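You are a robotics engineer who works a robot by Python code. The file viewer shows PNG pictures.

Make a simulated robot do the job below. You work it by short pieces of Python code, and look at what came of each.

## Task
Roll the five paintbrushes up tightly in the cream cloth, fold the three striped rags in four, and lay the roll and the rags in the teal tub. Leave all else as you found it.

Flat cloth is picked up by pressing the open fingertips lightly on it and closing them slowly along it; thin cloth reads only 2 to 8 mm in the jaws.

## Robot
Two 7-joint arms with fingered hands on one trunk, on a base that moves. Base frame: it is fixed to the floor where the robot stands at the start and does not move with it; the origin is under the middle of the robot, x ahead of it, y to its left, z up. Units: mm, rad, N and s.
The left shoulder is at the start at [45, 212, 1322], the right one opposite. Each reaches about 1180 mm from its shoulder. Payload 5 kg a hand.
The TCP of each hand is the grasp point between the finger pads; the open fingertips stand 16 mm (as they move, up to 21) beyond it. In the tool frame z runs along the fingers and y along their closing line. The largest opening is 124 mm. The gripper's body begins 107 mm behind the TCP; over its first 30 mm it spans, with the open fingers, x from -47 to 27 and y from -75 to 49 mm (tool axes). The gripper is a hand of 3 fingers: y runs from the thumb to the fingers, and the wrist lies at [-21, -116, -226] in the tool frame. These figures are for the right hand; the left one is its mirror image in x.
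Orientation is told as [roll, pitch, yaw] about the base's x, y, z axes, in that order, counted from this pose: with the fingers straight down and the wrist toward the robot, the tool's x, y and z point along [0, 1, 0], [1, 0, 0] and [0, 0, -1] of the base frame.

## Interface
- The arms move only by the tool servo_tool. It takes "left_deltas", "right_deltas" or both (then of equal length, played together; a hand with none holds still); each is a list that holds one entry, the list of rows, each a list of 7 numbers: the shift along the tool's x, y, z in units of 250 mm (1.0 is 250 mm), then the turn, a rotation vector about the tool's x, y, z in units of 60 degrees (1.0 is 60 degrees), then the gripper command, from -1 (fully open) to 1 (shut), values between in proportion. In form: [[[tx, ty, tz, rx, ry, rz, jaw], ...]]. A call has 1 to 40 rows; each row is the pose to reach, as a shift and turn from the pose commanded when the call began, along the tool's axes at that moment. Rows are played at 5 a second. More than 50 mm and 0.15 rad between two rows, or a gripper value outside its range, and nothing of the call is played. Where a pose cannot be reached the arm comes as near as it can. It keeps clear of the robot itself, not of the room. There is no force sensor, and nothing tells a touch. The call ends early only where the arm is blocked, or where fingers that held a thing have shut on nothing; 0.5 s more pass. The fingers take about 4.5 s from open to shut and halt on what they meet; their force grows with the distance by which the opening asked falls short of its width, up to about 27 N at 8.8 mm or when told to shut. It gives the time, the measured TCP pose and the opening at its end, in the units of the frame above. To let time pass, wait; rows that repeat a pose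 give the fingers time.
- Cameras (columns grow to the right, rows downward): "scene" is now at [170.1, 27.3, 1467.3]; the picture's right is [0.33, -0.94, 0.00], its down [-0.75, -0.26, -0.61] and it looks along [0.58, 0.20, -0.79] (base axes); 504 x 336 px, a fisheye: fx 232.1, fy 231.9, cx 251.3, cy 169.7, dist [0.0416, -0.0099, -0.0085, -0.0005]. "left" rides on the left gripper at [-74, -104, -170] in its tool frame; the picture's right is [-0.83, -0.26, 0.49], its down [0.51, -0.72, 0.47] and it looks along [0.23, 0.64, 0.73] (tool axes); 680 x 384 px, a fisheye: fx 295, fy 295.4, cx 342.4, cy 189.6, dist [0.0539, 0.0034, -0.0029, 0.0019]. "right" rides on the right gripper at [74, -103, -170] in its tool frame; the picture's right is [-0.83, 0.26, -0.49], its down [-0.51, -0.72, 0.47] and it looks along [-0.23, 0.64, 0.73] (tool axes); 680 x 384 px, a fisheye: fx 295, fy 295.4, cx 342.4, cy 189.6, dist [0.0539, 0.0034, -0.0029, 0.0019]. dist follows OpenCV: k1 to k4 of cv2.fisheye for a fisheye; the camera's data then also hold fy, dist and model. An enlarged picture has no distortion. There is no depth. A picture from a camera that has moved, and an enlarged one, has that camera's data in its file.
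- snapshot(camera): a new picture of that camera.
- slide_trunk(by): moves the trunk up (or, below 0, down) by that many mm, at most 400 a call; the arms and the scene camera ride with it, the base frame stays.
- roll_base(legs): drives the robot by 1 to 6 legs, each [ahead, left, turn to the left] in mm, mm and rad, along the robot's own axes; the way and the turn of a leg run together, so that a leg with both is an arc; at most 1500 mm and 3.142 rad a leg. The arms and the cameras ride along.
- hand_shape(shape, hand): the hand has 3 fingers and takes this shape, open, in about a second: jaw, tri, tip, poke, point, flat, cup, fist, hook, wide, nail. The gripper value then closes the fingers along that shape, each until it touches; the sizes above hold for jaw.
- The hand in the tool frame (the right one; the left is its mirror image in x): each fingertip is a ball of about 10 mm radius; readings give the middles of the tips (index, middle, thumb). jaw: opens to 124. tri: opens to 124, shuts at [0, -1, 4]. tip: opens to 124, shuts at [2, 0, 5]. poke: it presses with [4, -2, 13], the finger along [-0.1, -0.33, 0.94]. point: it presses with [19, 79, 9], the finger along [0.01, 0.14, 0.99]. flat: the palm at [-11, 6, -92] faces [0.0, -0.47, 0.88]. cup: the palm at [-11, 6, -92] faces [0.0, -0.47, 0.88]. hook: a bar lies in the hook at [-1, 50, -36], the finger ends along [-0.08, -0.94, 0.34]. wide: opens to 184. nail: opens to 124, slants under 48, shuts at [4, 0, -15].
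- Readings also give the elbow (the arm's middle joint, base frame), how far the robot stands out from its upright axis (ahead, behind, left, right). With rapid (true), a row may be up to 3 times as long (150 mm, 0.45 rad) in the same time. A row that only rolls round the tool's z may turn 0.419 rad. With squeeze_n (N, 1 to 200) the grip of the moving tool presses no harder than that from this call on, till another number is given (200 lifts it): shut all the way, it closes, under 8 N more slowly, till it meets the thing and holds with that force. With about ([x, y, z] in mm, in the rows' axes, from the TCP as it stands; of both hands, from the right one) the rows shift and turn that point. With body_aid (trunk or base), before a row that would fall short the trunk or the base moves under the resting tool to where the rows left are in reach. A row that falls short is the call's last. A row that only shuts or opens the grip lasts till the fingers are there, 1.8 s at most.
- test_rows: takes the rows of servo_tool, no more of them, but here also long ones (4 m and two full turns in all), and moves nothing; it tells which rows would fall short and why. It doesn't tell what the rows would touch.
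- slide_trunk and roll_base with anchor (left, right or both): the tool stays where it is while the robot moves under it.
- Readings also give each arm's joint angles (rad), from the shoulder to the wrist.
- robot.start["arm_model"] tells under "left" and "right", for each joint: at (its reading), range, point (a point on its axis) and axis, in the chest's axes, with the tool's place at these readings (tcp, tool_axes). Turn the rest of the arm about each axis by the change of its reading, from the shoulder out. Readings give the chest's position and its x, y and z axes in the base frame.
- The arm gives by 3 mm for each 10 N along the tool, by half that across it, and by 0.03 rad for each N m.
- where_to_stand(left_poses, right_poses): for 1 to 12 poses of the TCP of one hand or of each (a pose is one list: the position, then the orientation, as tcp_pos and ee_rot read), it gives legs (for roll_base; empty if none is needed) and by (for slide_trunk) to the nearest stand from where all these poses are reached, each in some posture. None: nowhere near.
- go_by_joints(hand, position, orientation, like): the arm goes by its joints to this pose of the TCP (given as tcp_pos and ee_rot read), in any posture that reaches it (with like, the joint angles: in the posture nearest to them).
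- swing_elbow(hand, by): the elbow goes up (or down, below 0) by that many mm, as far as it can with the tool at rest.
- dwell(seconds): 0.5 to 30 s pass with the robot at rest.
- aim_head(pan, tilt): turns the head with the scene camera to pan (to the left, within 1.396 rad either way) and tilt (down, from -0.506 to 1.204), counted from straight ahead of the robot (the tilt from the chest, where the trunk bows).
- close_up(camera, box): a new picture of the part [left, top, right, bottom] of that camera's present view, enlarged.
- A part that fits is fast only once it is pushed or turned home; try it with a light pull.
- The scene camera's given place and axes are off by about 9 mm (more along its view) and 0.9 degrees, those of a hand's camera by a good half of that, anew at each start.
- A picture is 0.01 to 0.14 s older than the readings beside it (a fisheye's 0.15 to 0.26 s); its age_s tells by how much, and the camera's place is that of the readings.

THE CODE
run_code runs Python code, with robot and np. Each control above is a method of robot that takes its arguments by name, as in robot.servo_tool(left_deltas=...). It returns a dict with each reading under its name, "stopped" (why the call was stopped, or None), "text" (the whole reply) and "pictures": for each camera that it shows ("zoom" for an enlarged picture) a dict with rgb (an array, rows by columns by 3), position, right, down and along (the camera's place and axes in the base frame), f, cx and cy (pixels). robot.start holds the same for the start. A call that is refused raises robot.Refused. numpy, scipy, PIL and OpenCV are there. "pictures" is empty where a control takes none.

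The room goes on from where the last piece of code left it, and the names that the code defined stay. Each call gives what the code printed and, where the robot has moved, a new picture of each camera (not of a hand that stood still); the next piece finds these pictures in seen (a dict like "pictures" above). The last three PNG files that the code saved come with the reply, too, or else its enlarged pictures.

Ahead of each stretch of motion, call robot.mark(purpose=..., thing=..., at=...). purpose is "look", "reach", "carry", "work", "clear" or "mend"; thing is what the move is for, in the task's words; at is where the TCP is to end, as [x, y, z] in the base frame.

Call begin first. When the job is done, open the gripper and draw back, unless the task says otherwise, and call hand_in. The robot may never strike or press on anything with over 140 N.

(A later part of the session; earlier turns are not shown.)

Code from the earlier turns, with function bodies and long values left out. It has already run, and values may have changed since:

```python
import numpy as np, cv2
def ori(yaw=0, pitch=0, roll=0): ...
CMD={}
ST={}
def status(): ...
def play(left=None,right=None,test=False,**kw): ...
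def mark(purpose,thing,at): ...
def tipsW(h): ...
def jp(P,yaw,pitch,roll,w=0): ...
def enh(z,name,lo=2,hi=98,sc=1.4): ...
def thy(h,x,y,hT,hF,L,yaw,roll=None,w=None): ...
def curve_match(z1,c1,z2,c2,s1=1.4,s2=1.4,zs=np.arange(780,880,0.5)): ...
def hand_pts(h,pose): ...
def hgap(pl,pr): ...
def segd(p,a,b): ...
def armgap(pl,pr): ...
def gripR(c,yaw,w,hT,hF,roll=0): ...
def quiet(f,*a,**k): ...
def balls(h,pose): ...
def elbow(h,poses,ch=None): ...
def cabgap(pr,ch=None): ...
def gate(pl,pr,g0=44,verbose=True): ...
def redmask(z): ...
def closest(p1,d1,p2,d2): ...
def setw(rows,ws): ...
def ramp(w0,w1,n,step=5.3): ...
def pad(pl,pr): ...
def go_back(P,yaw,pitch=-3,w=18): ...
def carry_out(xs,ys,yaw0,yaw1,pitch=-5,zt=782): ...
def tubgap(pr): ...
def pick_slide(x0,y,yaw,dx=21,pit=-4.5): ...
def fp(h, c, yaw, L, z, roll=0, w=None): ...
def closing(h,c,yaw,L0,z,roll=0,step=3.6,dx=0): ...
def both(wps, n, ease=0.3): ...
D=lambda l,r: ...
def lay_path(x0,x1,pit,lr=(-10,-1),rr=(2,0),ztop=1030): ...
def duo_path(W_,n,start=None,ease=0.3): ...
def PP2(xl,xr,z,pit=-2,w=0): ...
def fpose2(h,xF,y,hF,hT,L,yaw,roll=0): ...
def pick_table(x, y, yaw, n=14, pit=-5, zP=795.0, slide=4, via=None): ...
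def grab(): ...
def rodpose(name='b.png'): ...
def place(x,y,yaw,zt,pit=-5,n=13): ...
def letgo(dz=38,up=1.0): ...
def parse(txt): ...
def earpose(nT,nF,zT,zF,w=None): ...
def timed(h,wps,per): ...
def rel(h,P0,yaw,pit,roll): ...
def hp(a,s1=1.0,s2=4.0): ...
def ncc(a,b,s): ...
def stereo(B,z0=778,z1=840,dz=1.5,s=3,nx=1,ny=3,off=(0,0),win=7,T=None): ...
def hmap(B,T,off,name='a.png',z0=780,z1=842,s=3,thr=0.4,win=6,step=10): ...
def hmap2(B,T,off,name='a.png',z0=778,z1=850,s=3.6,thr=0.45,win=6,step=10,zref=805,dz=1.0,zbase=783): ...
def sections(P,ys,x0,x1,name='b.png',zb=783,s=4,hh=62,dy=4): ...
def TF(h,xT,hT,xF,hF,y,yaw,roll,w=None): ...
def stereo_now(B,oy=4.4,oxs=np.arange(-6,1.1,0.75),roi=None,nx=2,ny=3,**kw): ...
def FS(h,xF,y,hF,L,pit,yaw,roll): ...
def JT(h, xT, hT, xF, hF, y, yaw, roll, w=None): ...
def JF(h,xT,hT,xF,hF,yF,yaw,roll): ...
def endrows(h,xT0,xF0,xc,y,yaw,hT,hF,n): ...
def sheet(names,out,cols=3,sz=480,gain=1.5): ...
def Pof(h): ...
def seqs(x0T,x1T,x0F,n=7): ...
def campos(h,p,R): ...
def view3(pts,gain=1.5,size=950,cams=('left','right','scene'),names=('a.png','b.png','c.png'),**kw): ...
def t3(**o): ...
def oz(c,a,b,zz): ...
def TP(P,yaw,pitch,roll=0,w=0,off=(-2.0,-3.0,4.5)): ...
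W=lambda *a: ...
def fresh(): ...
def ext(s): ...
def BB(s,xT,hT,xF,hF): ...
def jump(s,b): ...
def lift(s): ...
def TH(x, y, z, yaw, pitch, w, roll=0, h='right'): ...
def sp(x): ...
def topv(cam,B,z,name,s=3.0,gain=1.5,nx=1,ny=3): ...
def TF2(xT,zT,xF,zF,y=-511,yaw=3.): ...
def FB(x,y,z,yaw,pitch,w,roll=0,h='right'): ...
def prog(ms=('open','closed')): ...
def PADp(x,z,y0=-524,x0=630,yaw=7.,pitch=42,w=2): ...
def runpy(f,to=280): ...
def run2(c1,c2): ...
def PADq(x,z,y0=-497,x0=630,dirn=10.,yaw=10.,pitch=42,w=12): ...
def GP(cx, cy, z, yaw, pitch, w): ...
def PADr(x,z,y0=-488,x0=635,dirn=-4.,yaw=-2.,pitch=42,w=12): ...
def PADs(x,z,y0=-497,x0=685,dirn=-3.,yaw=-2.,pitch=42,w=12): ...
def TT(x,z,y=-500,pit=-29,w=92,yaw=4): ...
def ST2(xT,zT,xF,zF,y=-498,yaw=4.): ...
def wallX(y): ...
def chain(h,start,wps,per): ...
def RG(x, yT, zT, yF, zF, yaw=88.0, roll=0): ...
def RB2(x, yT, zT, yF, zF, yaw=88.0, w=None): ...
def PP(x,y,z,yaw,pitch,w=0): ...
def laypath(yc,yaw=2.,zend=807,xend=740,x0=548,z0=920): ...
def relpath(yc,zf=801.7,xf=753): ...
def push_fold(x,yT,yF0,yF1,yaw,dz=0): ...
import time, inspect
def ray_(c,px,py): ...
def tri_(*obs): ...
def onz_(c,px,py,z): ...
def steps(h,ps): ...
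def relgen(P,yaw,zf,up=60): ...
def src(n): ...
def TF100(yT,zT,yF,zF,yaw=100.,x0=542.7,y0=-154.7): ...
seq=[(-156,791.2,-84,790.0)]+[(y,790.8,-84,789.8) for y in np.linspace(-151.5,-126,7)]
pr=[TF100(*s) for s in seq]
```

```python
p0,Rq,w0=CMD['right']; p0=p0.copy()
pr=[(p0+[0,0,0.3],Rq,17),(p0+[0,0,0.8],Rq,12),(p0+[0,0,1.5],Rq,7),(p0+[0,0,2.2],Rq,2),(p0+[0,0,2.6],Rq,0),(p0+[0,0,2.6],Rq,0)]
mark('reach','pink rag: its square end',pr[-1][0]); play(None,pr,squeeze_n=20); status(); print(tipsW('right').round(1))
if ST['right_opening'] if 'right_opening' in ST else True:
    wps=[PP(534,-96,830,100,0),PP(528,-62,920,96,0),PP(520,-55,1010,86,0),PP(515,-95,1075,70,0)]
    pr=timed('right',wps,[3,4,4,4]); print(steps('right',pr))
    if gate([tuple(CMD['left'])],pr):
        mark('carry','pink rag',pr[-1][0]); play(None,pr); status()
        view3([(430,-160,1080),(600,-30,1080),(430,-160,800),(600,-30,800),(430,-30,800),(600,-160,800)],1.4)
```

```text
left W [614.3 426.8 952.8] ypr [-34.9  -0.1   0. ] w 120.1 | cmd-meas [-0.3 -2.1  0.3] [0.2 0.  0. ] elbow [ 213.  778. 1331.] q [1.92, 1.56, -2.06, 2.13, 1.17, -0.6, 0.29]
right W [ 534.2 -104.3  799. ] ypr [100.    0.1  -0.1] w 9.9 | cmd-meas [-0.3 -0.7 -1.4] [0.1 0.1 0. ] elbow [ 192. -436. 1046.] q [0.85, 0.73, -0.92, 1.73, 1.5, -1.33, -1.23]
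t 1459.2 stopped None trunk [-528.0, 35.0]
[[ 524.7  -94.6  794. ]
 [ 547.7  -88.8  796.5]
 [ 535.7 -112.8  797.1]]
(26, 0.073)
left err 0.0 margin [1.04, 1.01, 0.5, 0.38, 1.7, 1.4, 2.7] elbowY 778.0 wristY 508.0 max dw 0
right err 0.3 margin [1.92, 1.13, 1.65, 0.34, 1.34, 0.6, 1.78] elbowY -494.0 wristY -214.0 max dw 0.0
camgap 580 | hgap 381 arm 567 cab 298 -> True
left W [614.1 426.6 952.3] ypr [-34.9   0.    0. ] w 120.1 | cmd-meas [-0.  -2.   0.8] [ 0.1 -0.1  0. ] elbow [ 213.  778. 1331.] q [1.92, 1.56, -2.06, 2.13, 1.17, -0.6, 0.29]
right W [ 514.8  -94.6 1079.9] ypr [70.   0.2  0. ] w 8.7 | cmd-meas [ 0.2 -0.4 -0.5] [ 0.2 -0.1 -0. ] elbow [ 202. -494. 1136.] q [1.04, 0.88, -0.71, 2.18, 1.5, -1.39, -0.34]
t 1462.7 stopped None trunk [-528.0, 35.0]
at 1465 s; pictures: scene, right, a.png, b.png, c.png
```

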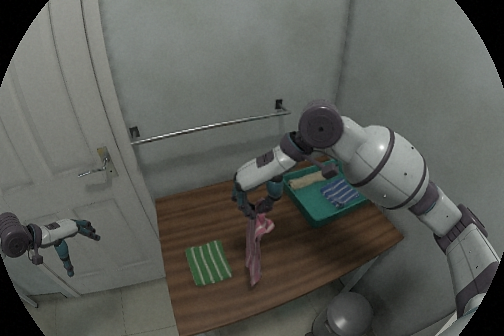

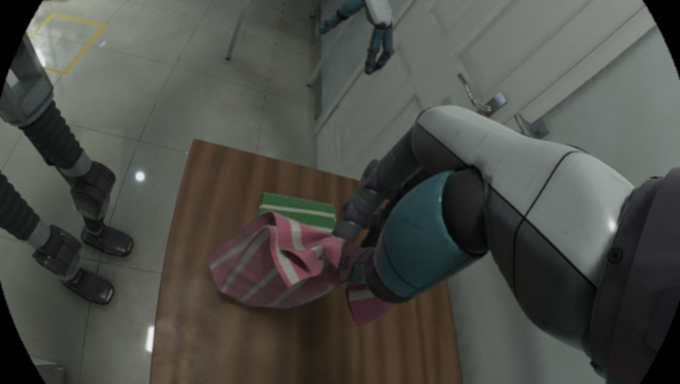

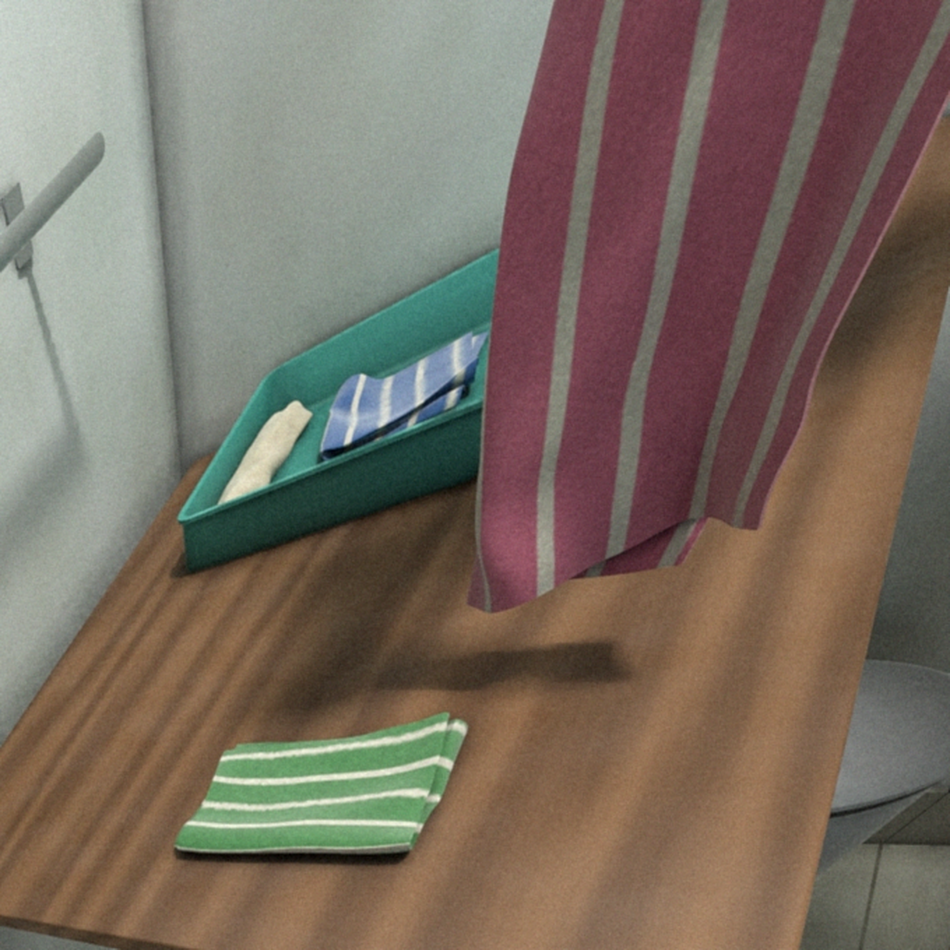

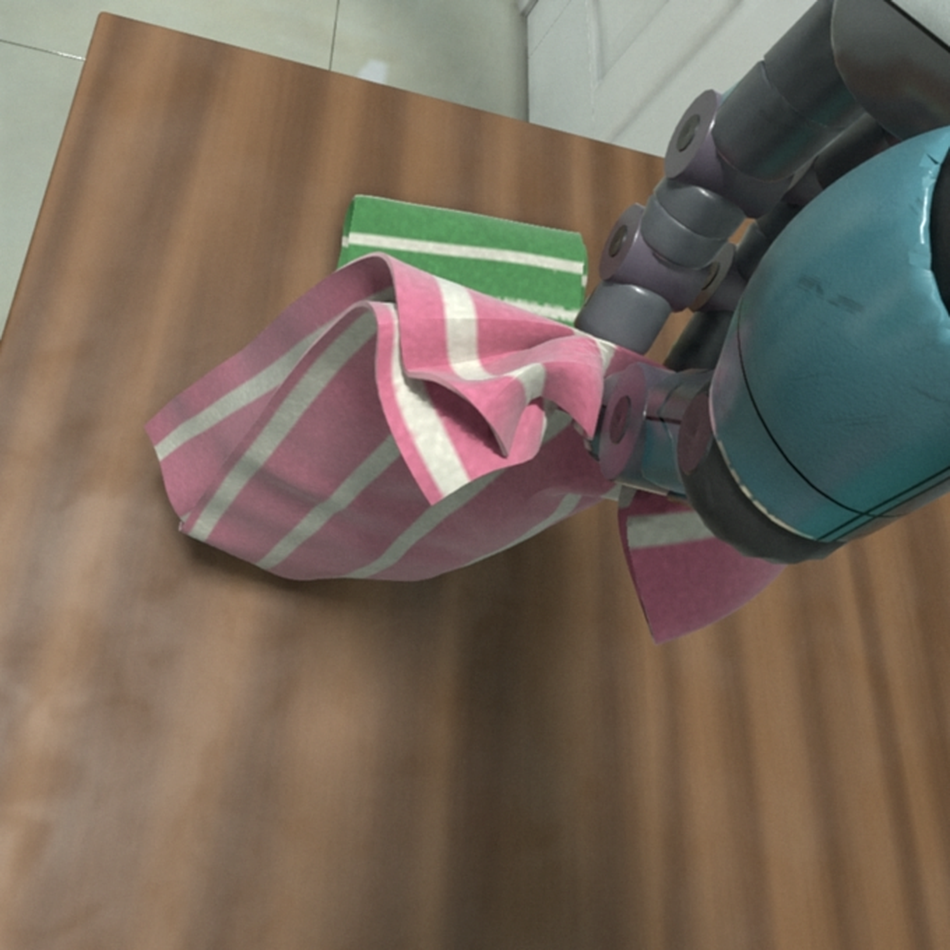

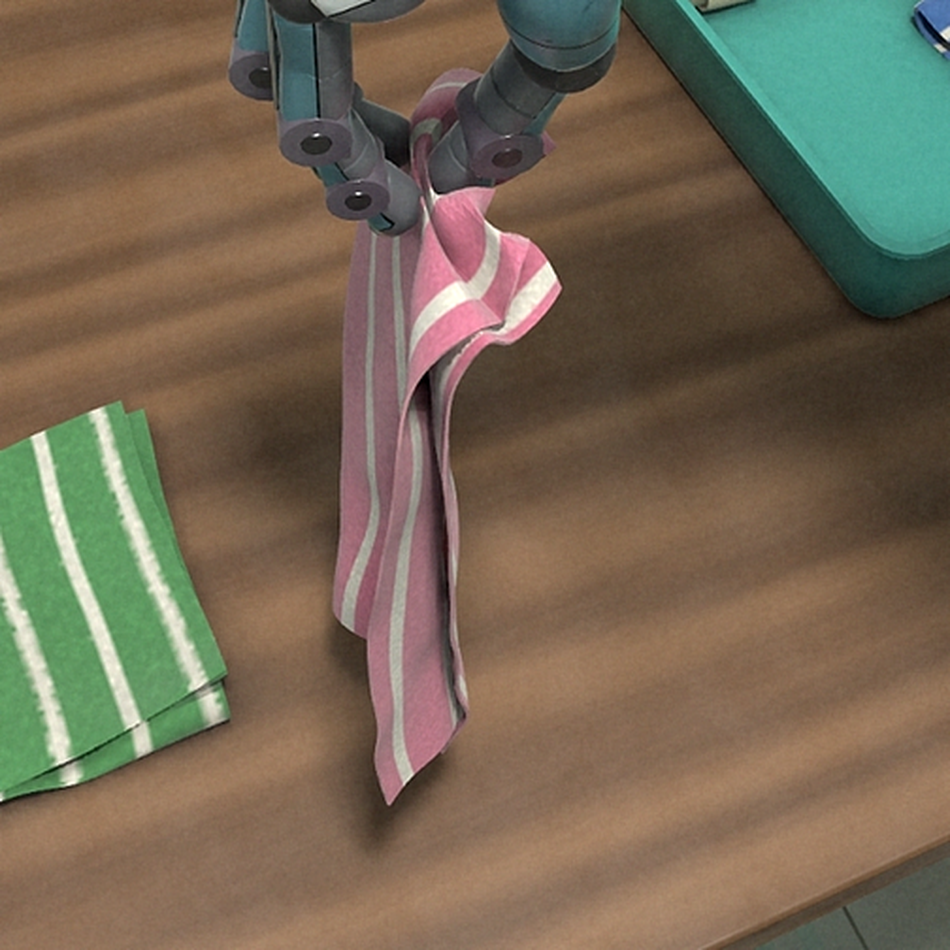

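```python
print('L3 corner',tri_(('scene',390,803),('left',757,528),('right',148,430)))
print('crease corner',tri_(('scene',352,633),('left',490,611)))
print('L4 corner',tri_(('scene',466,716),('right',186,530)), tri_(('left',682,565),('right',186,530)))
wps=[PP(560,-200,1095,48,0),PP(670,-360,1100,16,0),PP(752,-426,1075,4,0),PP(768,-429,1042,3,0),PP(742,-431,1026,3,-3),PP(705,-433,1003,3,-5),PP(660,-435,966,3,-5),PP(622,-437,930,3,-3),PP(600,-438,903,3,0)]
pr=timed('right',wps,[5,6,5,3,3,3,4,4,3]); print(len(pr),steps('right',pr))
fin=[PP(640,-436,899,3,8),PP(686,-433,880,3,18),PP(714,-432,845,3,26),PP(720,-432,810,3,26)]
gate([tuple(CMD['left'])],pr+fin)
```

```text
L3 corner (array([429.2, -47.5, 856.4]), [2.3, 2.5, 0.8])
crease corner (array([512.8, -61.9, 826.9]), [9.7, 9.7])
L4 corner (array([448.5, -83.2, 850.6]), [1.0, 1.0]) (array([449.2, -78. , 829.3]), [2.4, 2.4])
36 (34, 0.1)
left err 0.0 margin [1.04, 1.01, 0.5, 0.38, 1.7, 1.4, 2.7] elbowY 777.0 wristY 508.0 max dw 0
right err 0.3 margin [1.8, 1.07, 1.75, 0.34, 1.37, 0.63, 2.69] elbowY -548.0 wristY -465.0 max dw 0.0
camgap 619 | hgap 454 arm 672 cab 319 -> True
at 1465 s; pictures: none, as the robot has not moved
```

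```python
for z in (815,825,835): print(z,onz_('left',487,611,z),onz_('left',469,600,z),onz_('scene',335,610,z),onz_('scene',350,625,z),onz_('left',545,592,z))
print('D stripe end',tri_(('scene',347,622),('left',545,592)))
print('A stripe end',tri_(('scene',403,783),('left',738,525),('right',160,455)))
```

```text
815 [524.7 -91.5 815. ] [ 537.7 -108.8  815. ] [519.2 -58.1 815. ] [511.2 -61.6 815. ] [ 499.4 -101.   815. ]
825 [523.5 -74.8 825. ] [536.1 -91.5 825. ] [514.4 -56.5 825. ] [506.5 -60.  825. ] [499.  -83.9 825. ]
835 [522.3 -58.  835. ] [534.5 -74.2 835. ] [509.6 -54.9 835. ] [501.9 -58.3 835. ] [498.6 -66.8 835. ]
D stripe end (array([499.2, -56.2, 841.7]), [1.0, 1.0])
A stripe end (array([435. , -55.4, 854.8]), [3.3, 3.0, 1.3])
at 1465 s; pictures: none, as the robot has not moved
```

```python
def PPr(x,y,z,yaw,pitch,roll,w=0):
    R=ori(yaw,pitch,roll); return (np.array([x,y,z],float)-R@np.array([0,0,4.4]),R,w)
print(ori(0,0,12)[:,2].round(2))
sg=1 if ori(0,0,12)[1,2]<0 else -1
wps=[PPr(565,-205,1098,46,0,4*sg),PPr(665,-365,1102,12,0,10*sg),PPr(728,-432,1082,-3,0,13*sg),PPr(742,-440,1044,-5,0,13*sg)]
pr=timed('right',wps,[5,6,5,4]); print(len(pr),steps('right',pr))
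if gate([tuple(CMD['left'])],pr):
    mark('carry','pink rag into the teal tub',pr[-1][0]); play(None,pr); status(); time.sleep(1.0)
    view3([(640,-340,790),(820,-340,790),(640,-530,790),(820,-530,790),(740,-440,1050)],1.5,cams=('right','scene'))
```

```text
[ 0.   0.2 -1. ]
20 (33, 0.106)
left err 0.0 margin [1.04, 1.01, 0.5, 0.38, 1.7, 1.4, 2.7] elbowY 777.0 wristY 508.0 max dw 0
right err 0.2 margin [1.81, 1.29, 1.87, 0.34, 1.39, 0.62, 2.69] elbowY -537.0 wristY -399.0 max dw 0.0
camgap 618 | hgap 455 arm 672 cab 361 -> True
left W [614.5 426.6 952.8] ypr [-34.9   0.    0. ] w 120.1 | cmd-meas [-0.4 -2.   0.3] [ 0.1 -0.1  0. ] elbow [ 213.  778. 1331.] q [1.92, 1.56, -2.06, 2.13, 1.17, -0.6, 0.29]
right W [ 742.5 -438.  1048.8] ypr [ -4.7  -0.3 -13. ] w 8.5 | cmd-meas [-0.4 -1.  -0.5] [ 0.   0.3 -0.3] elbow [ 213. -500. 1158.] q [1.12, 0.89, -0.69, 1.64, 0.72, -1.33, 0.31]
t 1469.3 stopped None trunk [-528.0, 35.0]
at 1470 s; pictures: scene, right, a.png, b.png
```

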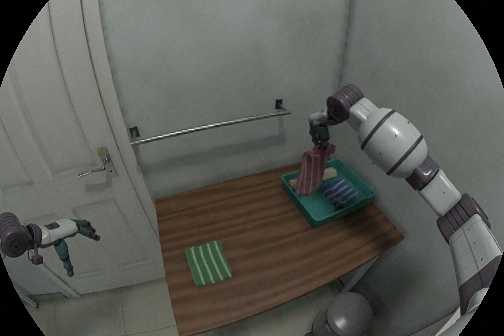

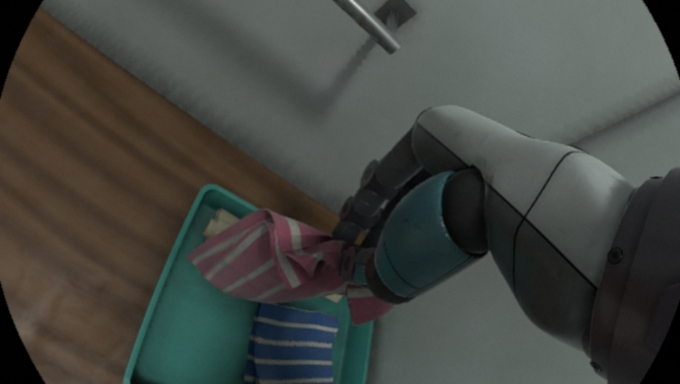

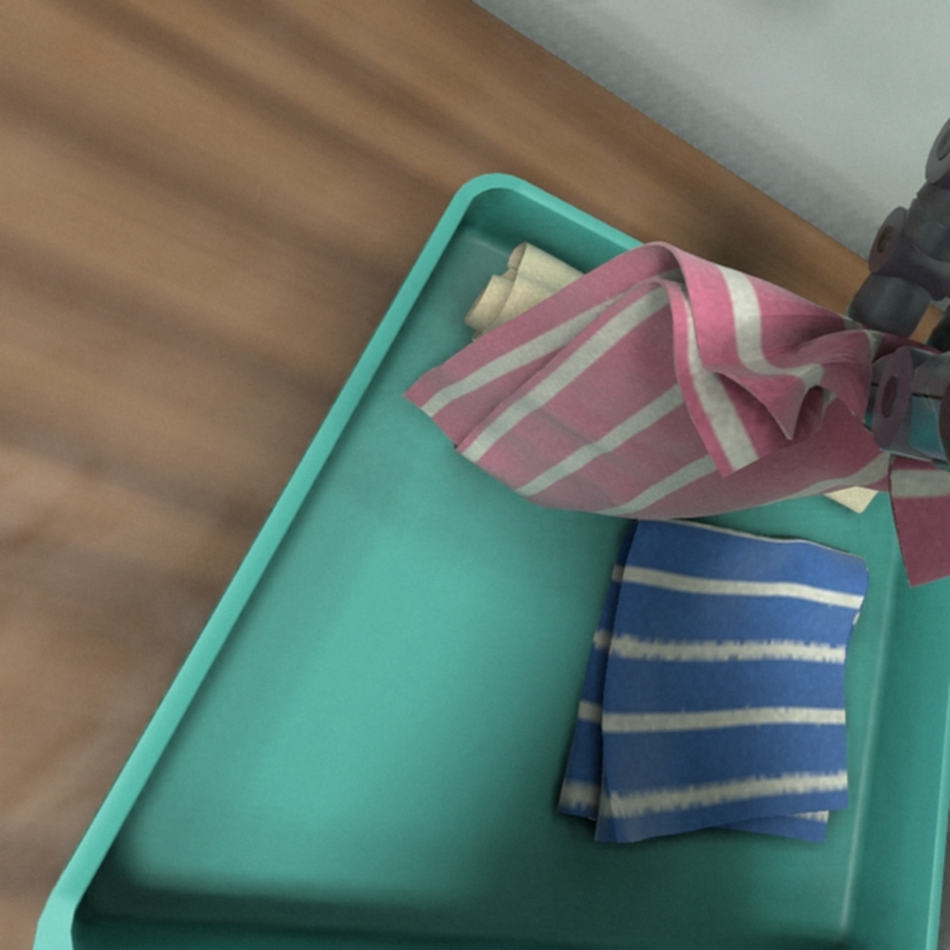

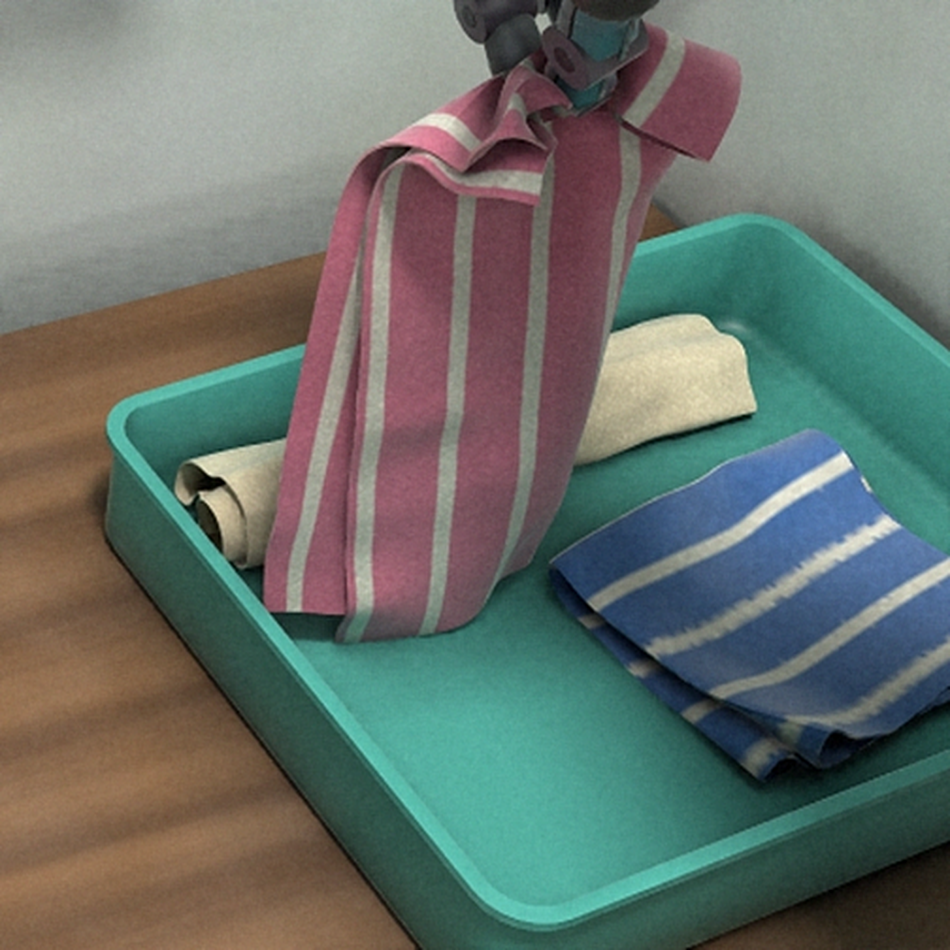

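```python
print('L3 corner',tri_(('right',405,395),('scene',267,611)))
print('L4 corner',tri_(('right',455,447),('scene',333,642)))
print('b end',tri_(('right',525,494),('scene',428,635)))
print('c end',tri_(('right',630,514),('scene',495,583)))
print('top L1 corner',tri_(('right',725,476),('scene',540,205)),'top crease',tri_(('right',912,586),('scene',711,162)))
print('blue left', tri_(('right',637,520),('scene',550,562)),tri_(('right',557,810),('scene',765,781)))
print('tub left floor',onz_('right',130,870,788),onz_('right',470,260,788))
```

```text
L3 corner (array([ 755.4, -370.9,  801.9]), [0.4, 0.4])
L4 corner (array([ 751.1, -403.5,  776.4]), [2.1, 2.1])
b end (array([ 744.7, -443.7,  772. ]), [2.4, 2.4])
c end (array([ 756.5, -490.4,  774.5]), [9.7, 9.7])
top L1 corner (array([ 709.6, -413.3, 1016.5]), [1.2, 1.2]) top crease (array([ 700.8, -469.6, 1025.9]), [1.6, 1.6])
blue left (array([ 747.4, -495.7,  792. ]), [1.1, 1.1]) (array([ 631.7, -512.2,  781.4]), [0.8, 0.8])
tub left floor [ 594.8 -375.   788. ] [ 828.1 -367.1  788. ]
at 1470 s; pictures: none, as the robot has not moved
```

```python
wps=[PPr(718,-439,1038,-4,-2,-13),PPr(690,-439,1023,-3,-5,-13),PPr(656,-440,995,-1,-8,-13),PPr(622,-441,958,1,-8,-13),PPr(600,-442,926,2,-5,-13),PPr(594,-442,910,3,-2,-13)]
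pr=timed('right',wps,[2,2,3,3,3,2]); print(len(pr),steps('right',pr))
if gate([tuple(CMD['left'])],pr):
    mark('work','pink rag: lay its first half in the tub',pr[-1][0]); play(None,pr); status()
    view3([(570,-340,790),(820,-340,790),(570,-530,790),(820,-530,790),(590,-440,920)],1.5,cams=('right','scene'))
```

```text
15 (17, 0.029)
left err 0.0 margin [1.04, 1.01, 0.5, 0.38, 1.7, 1.4, 2.7] elbowY 777.0 wristY 508.0 max dw 0
right err 0.2 margin [1.82, 1.32, 1.88, 0.57, 2.14, 0.69, 2.5] elbowY -553.0 wristY -418.0 max dw 0.0
camgap 751 | hgap 712 arm 806 cab 327 -> True
left W [614.5 426.7 952.6] ypr [-34.9   0.    0. ] w 120.1 | cmd-meas [-0.5 -2.   0.5] [ 0.1 -0.1  0. ] elbow [ 213.  778. 1331.] q [1.92, 1.56, -2.06, 2.13, 1.17, -0.6, 0.29]
right W [ 594.5 -440.4  914.8] ypr [  2.8  -1.9 -13.1] w 8.5 | cmd-meas [-0.7 -0.6 -0.5] [ 0.1 -0.1  0.2] elbow [  50. -551. 1176.] q [0.69, 1.19, -0.66, 1.92, 0.7, -0.95, 0.43]
t 1473.0 stopped None trunk [-528.0, 35.0]
at 1473 s; pictures: scene, right, a.png, b.png
```

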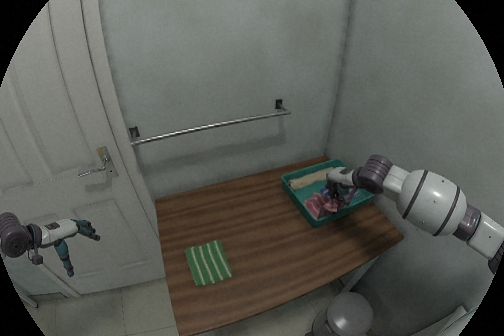

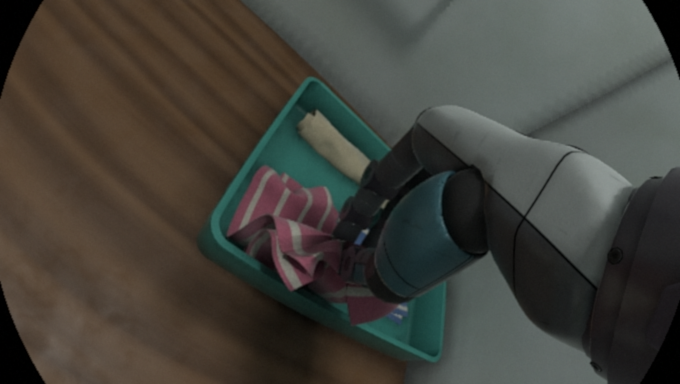

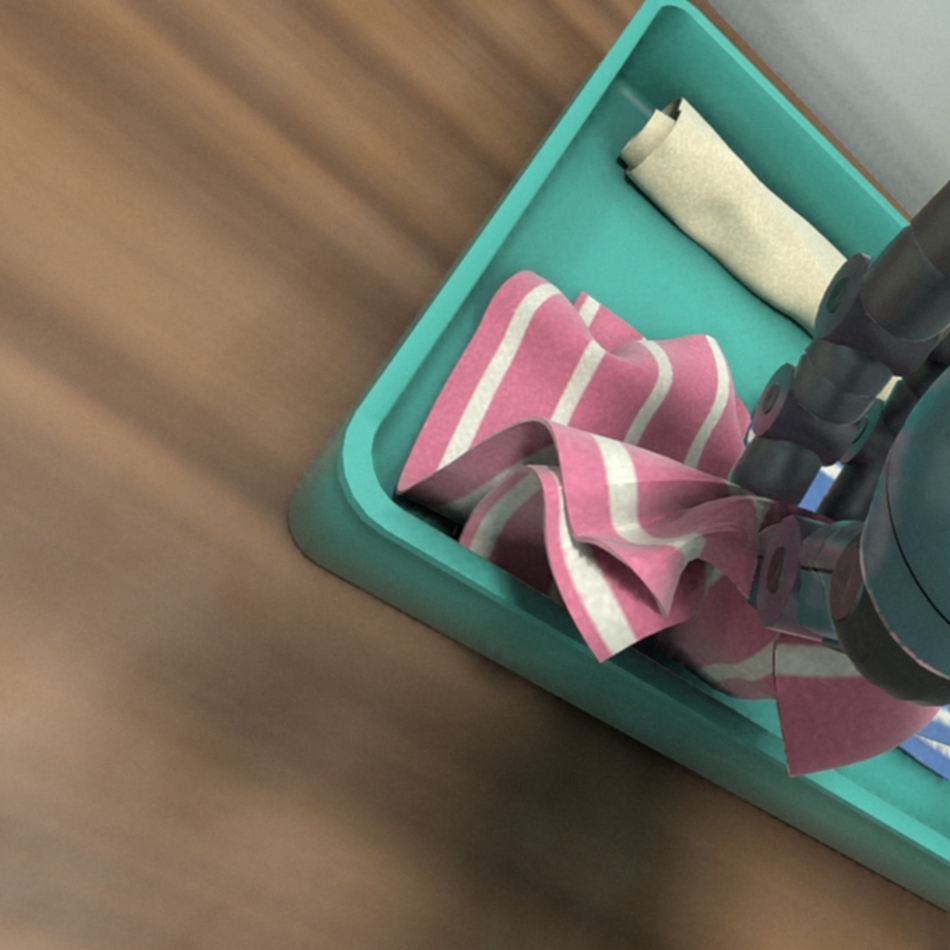

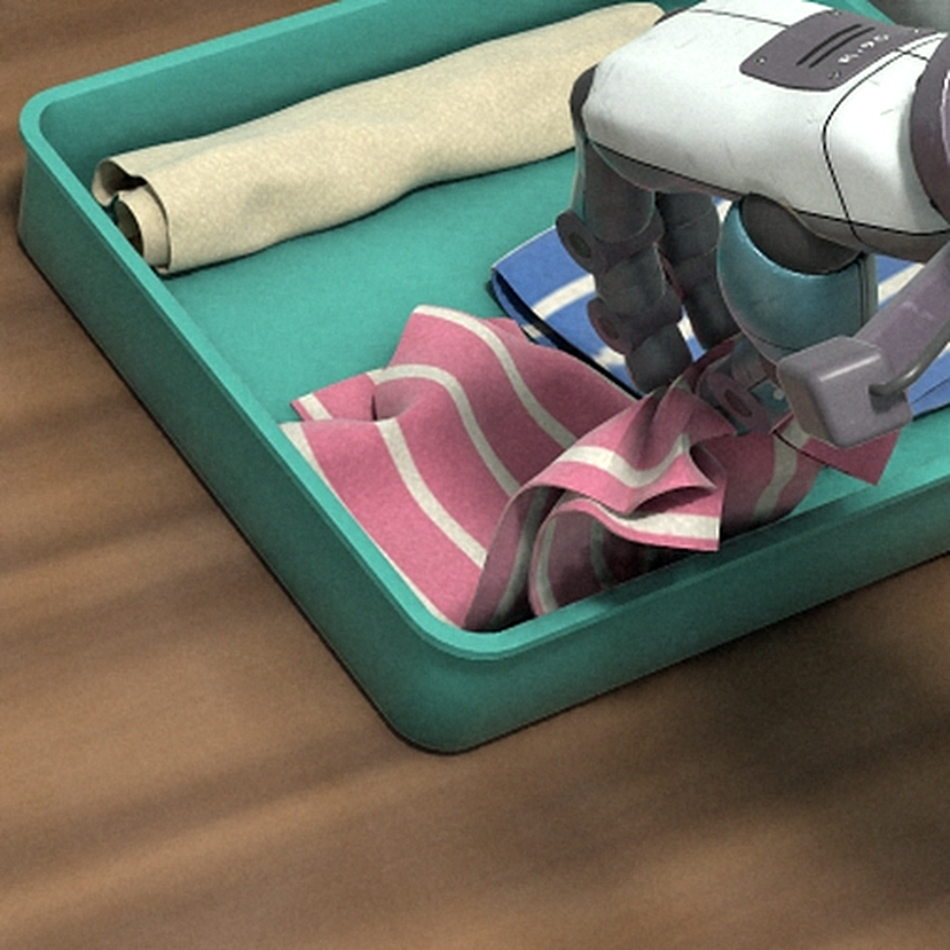

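```python
view3([(660,-360,790),(740,-360,790),(660,-500,790),(740,-500,790)],1.7,cams=('right','scene'))
```

```text
at 1473 s; pictures: a.png, b.png
```

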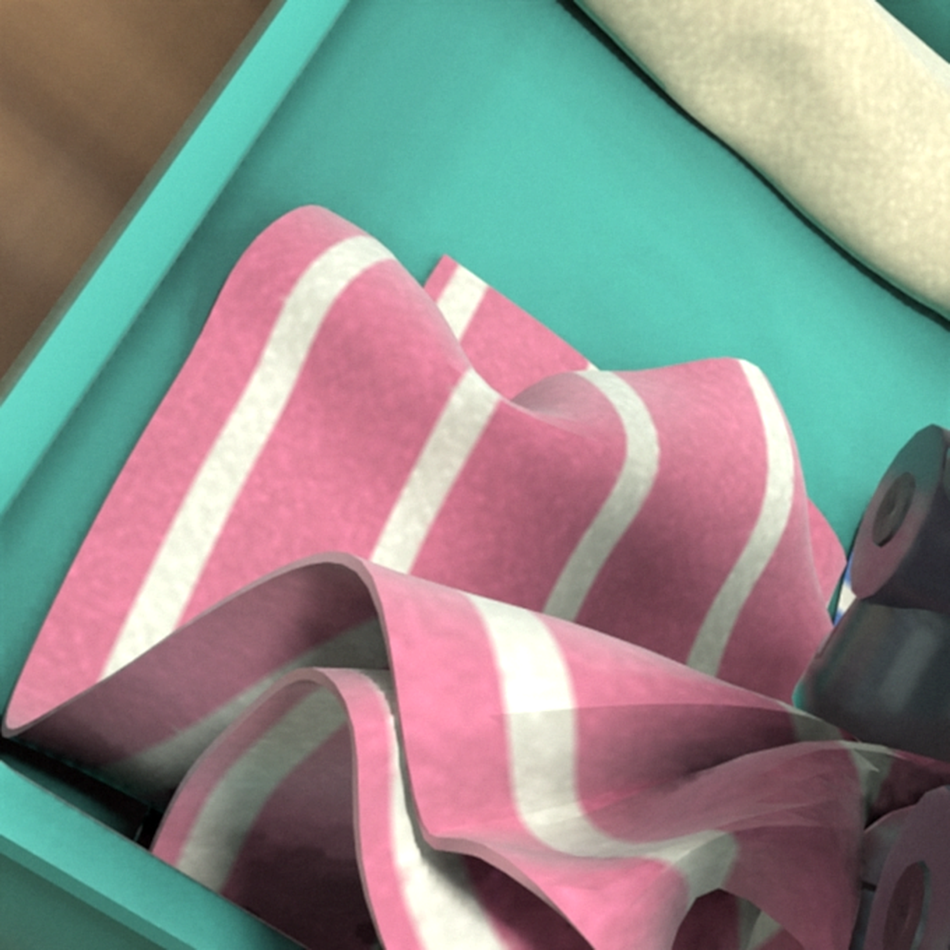

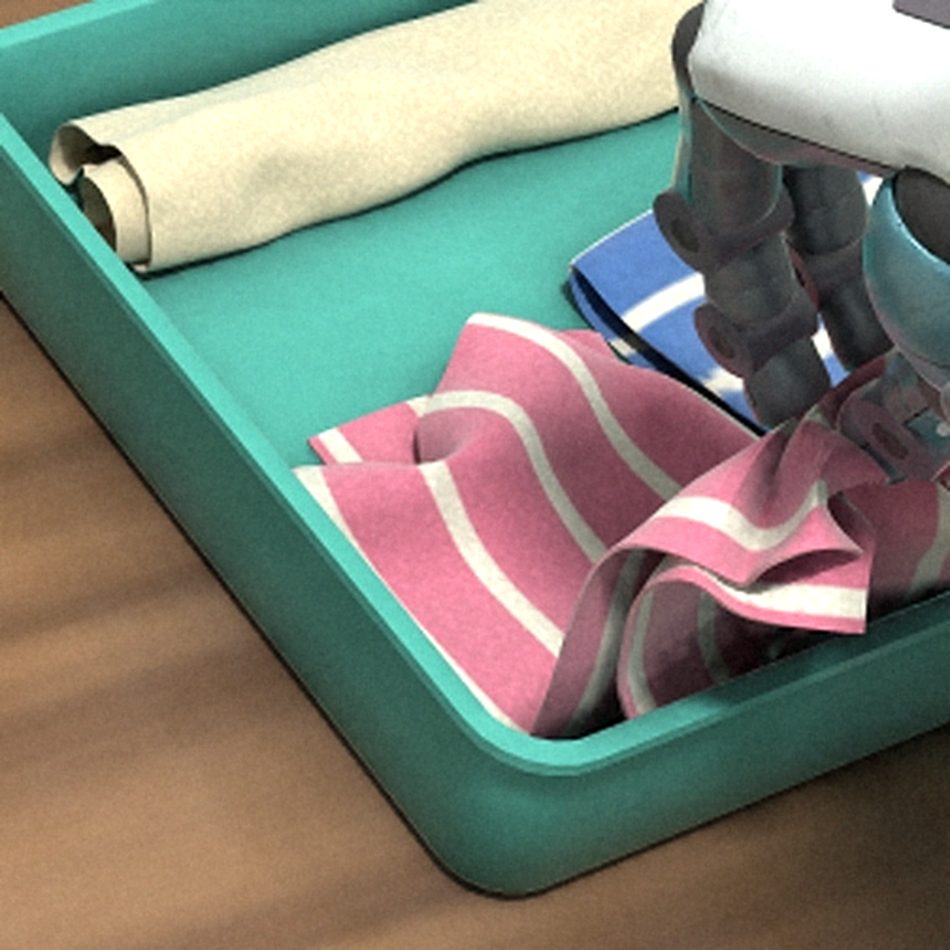

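```python
wps=[PPr(615,-441,965,2,-5,-13),PPr(665,-440,1035,0,-6,-13),PPr(735,-440,1082,-3,-8,-13)]
pr=timed('right',wps,[3,4,5]); print(len(pr),steps('right',pr))
if gate([tuple(CMD['left'])],pr):
    mark('mend','pink rag: uncurl its lower end',pr[-1][0]); play(None,pr); status(); time.sleep(1.2)
    view3([(720,-350,810),(820,-350,810),(720,-520,810),(820,-520,810),(760,-440,900)],1.6,cams=('right','scene'))
```

```text
12 (22, 0.019)
left err 0.0 margin [1.04, 1.01, 0.5, 0.38, 1.7, 1.4, 2.7] elbowY 778.0 wristY 508.0 max dw 0
right err 0.3 margin [1.86, 1.36, 1.92, 0.57, 2.1, 0.77, 2.56] elbowY -554.0 wristY -417.0 max dw 0.0
camgap 756 | hgap 721 arm 817 cab 332 -> True
left W [614.9 426.9 952.3] ypr [-34.9   0.    0. ] w 120.1 | cmd-meas [-0.8 -2.3  0.8] [ 0.1 -0.1  0. ] elbow [ 214.  778. 1331.] q [1.92, 1.56, -2.06, 2.13, 1.17, -0.6, 0.29]
right W [ 735.3 -436.8 1086.4] ypr [ -3.1  -7.8 -13.1] w 8.5 | cmd-meas [-0.9 -2.2 -0.2] [ 0.1 -0.2  0.1] elbow [ 184. -516. 1165.] q [1.08, 0.95, -0.64, 1.74, 0.71, -1.24, 0.35]
t 1475.9 stopped None trunk [-528.0, 35.0]
at 1478 s; pictures: scene, right, a.png, b.png
```

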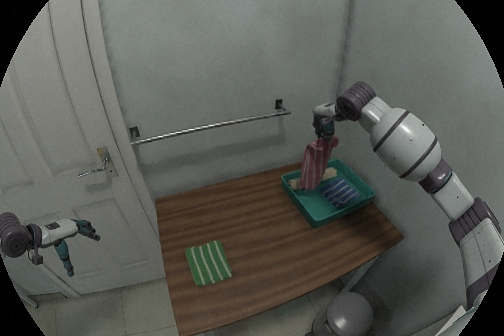

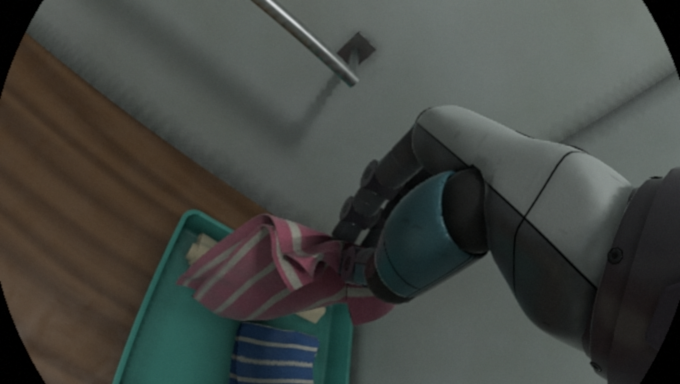

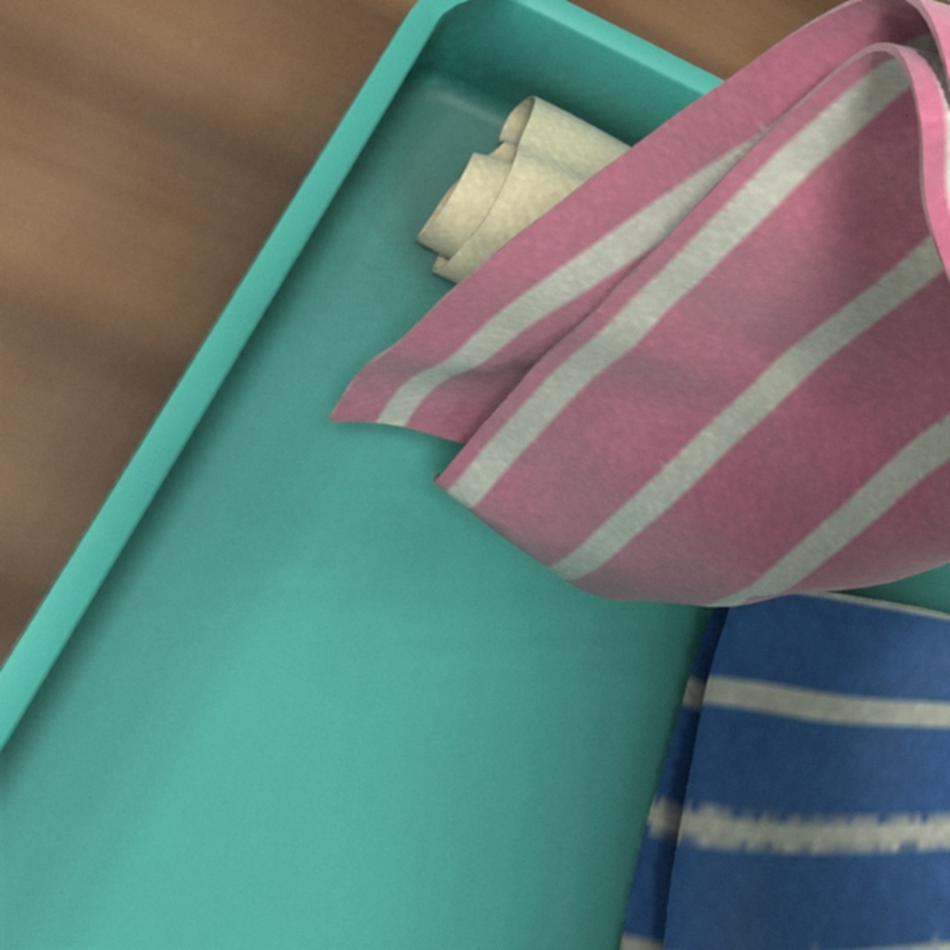

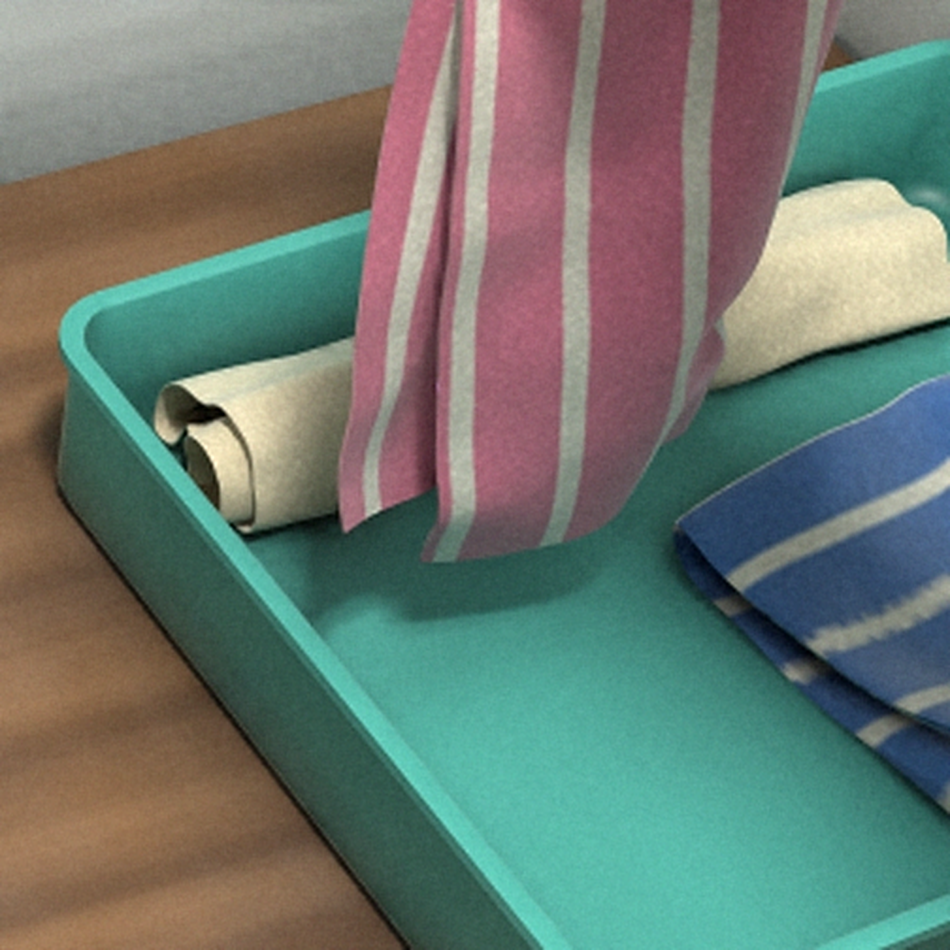

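```python
view3([(700,-400,810),(820,-400,810),(700,-480,920),(820,-480,920)],1.7,cams=('left',))
```

```text
at 1478 s; pictures: a.png
```

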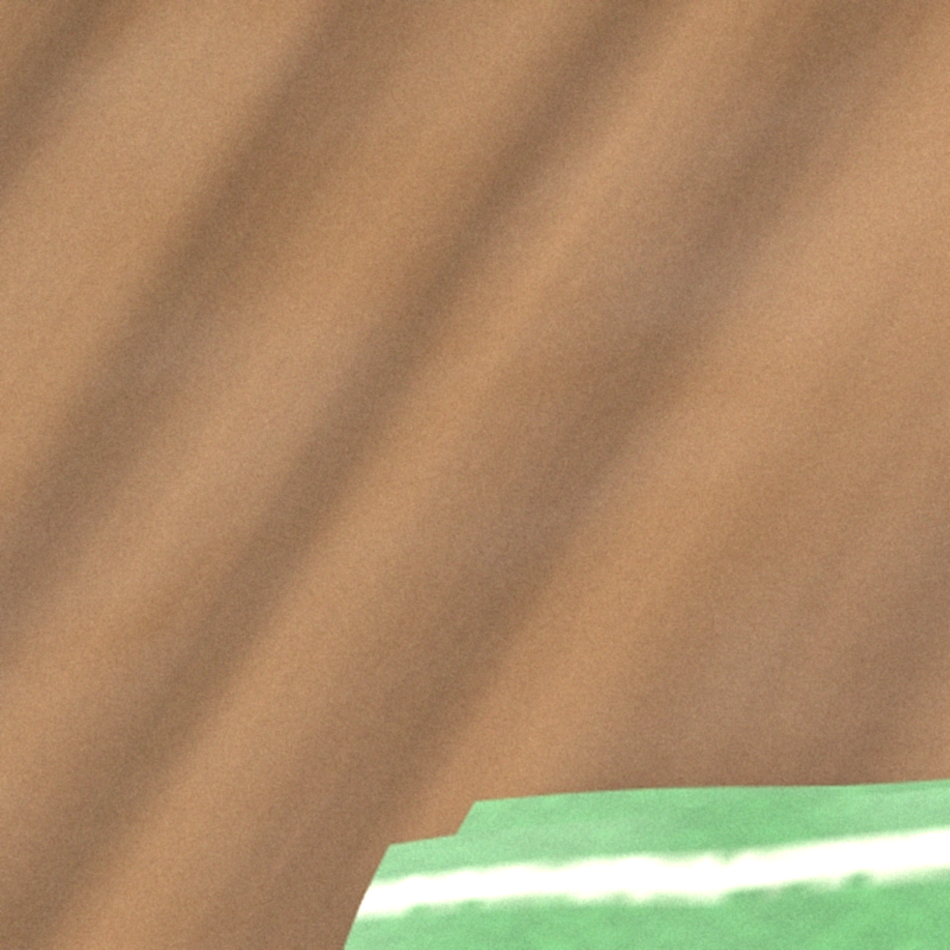

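```python
from PIL import Image
r=robot.snapshot(camera='left'); im=r['pictures']['left']['rgb']; Image.fromarray(im).resize((1360,768)).save('a.png')
```

```text
at 1478 s; pictures: a.png
```

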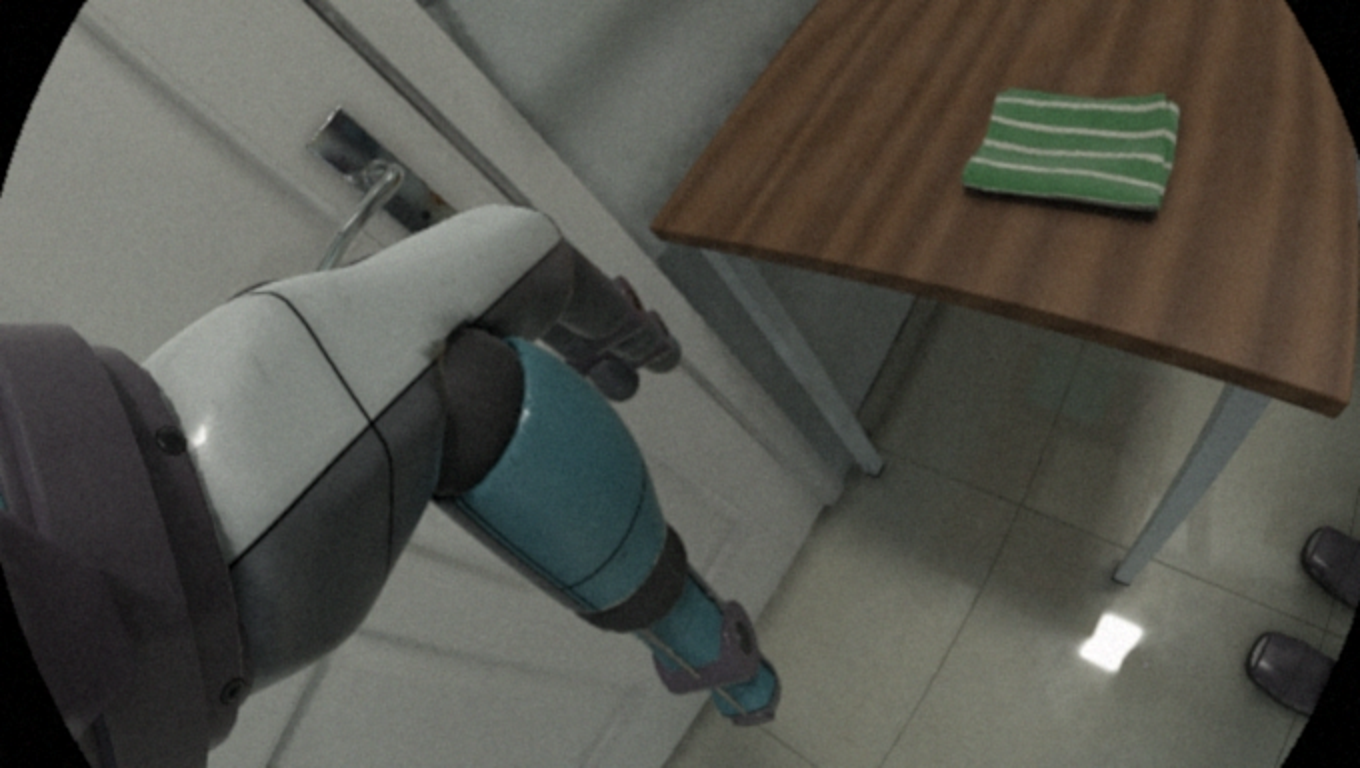

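```python
z=robot.close_up(camera='left',box=[370,0,600,200])['pictures']['zoom']; im=z['rgb']; print(im.shape)
Image.fromarray(np.clip(im*1.5,0,255).astype(np.uint8)).resize((1100,int(1100*im.shape[0]/im.shape[1])),Image.LANCZOS).save('a.png')
```

```text
(680, 680, 3)
at 1478 s; pictures: a.png
```

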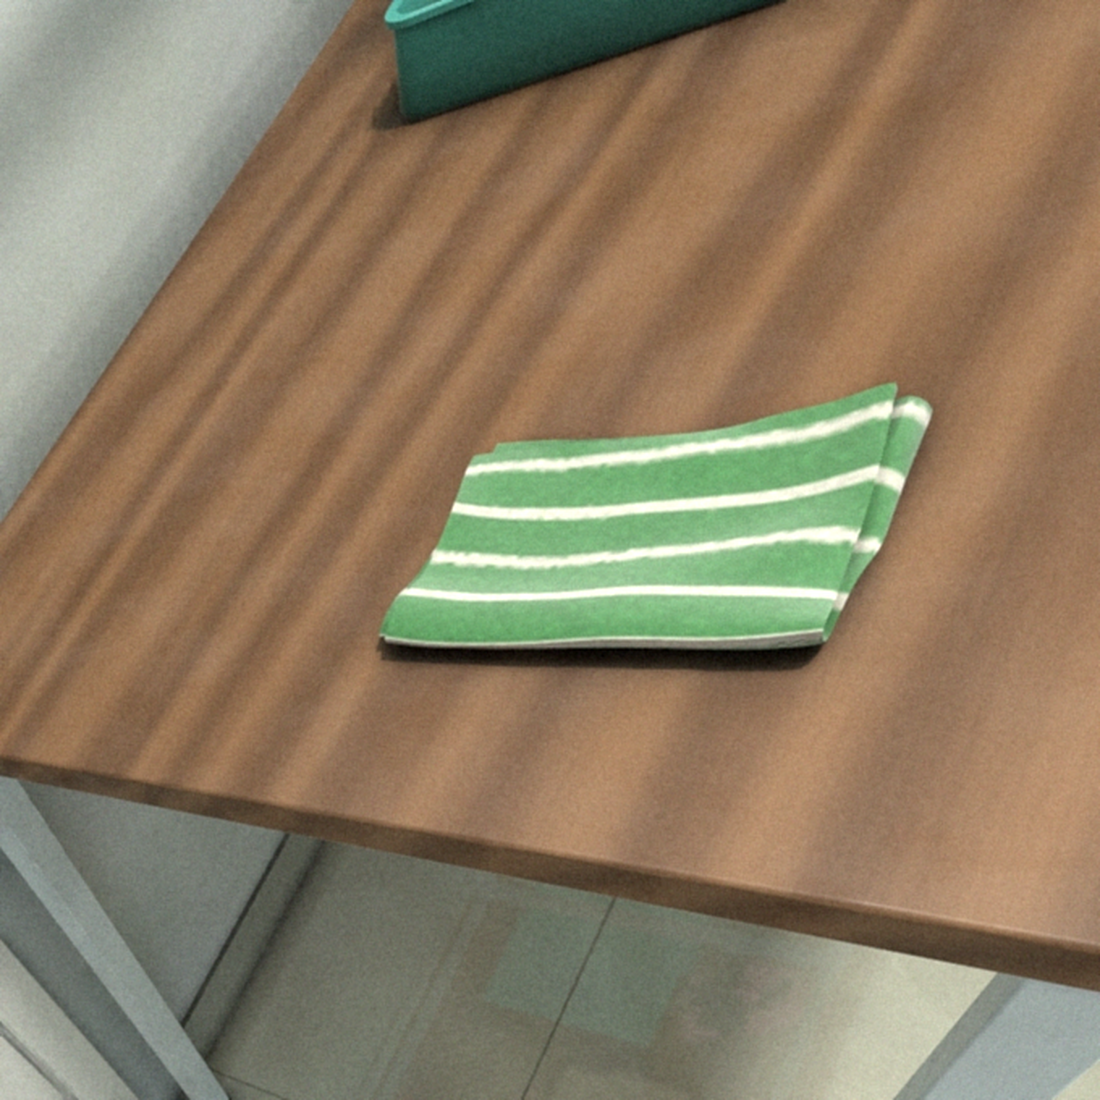

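```python
z=robot.close_up(camera='left',box=[300,0,680,120])['pictures']['zoom']; im=z['rgb']; print(im.shape)
Image.fromarray(np.clip(im*1.5,0,255).astype(np.uint8)).resize((1300,int(1300*im.shape[0]/im.shape[1])),Image.LANCZOS).save('a.png')
```

```text
(680, 680, 3)
at 1478 s; pictures: a.png
```

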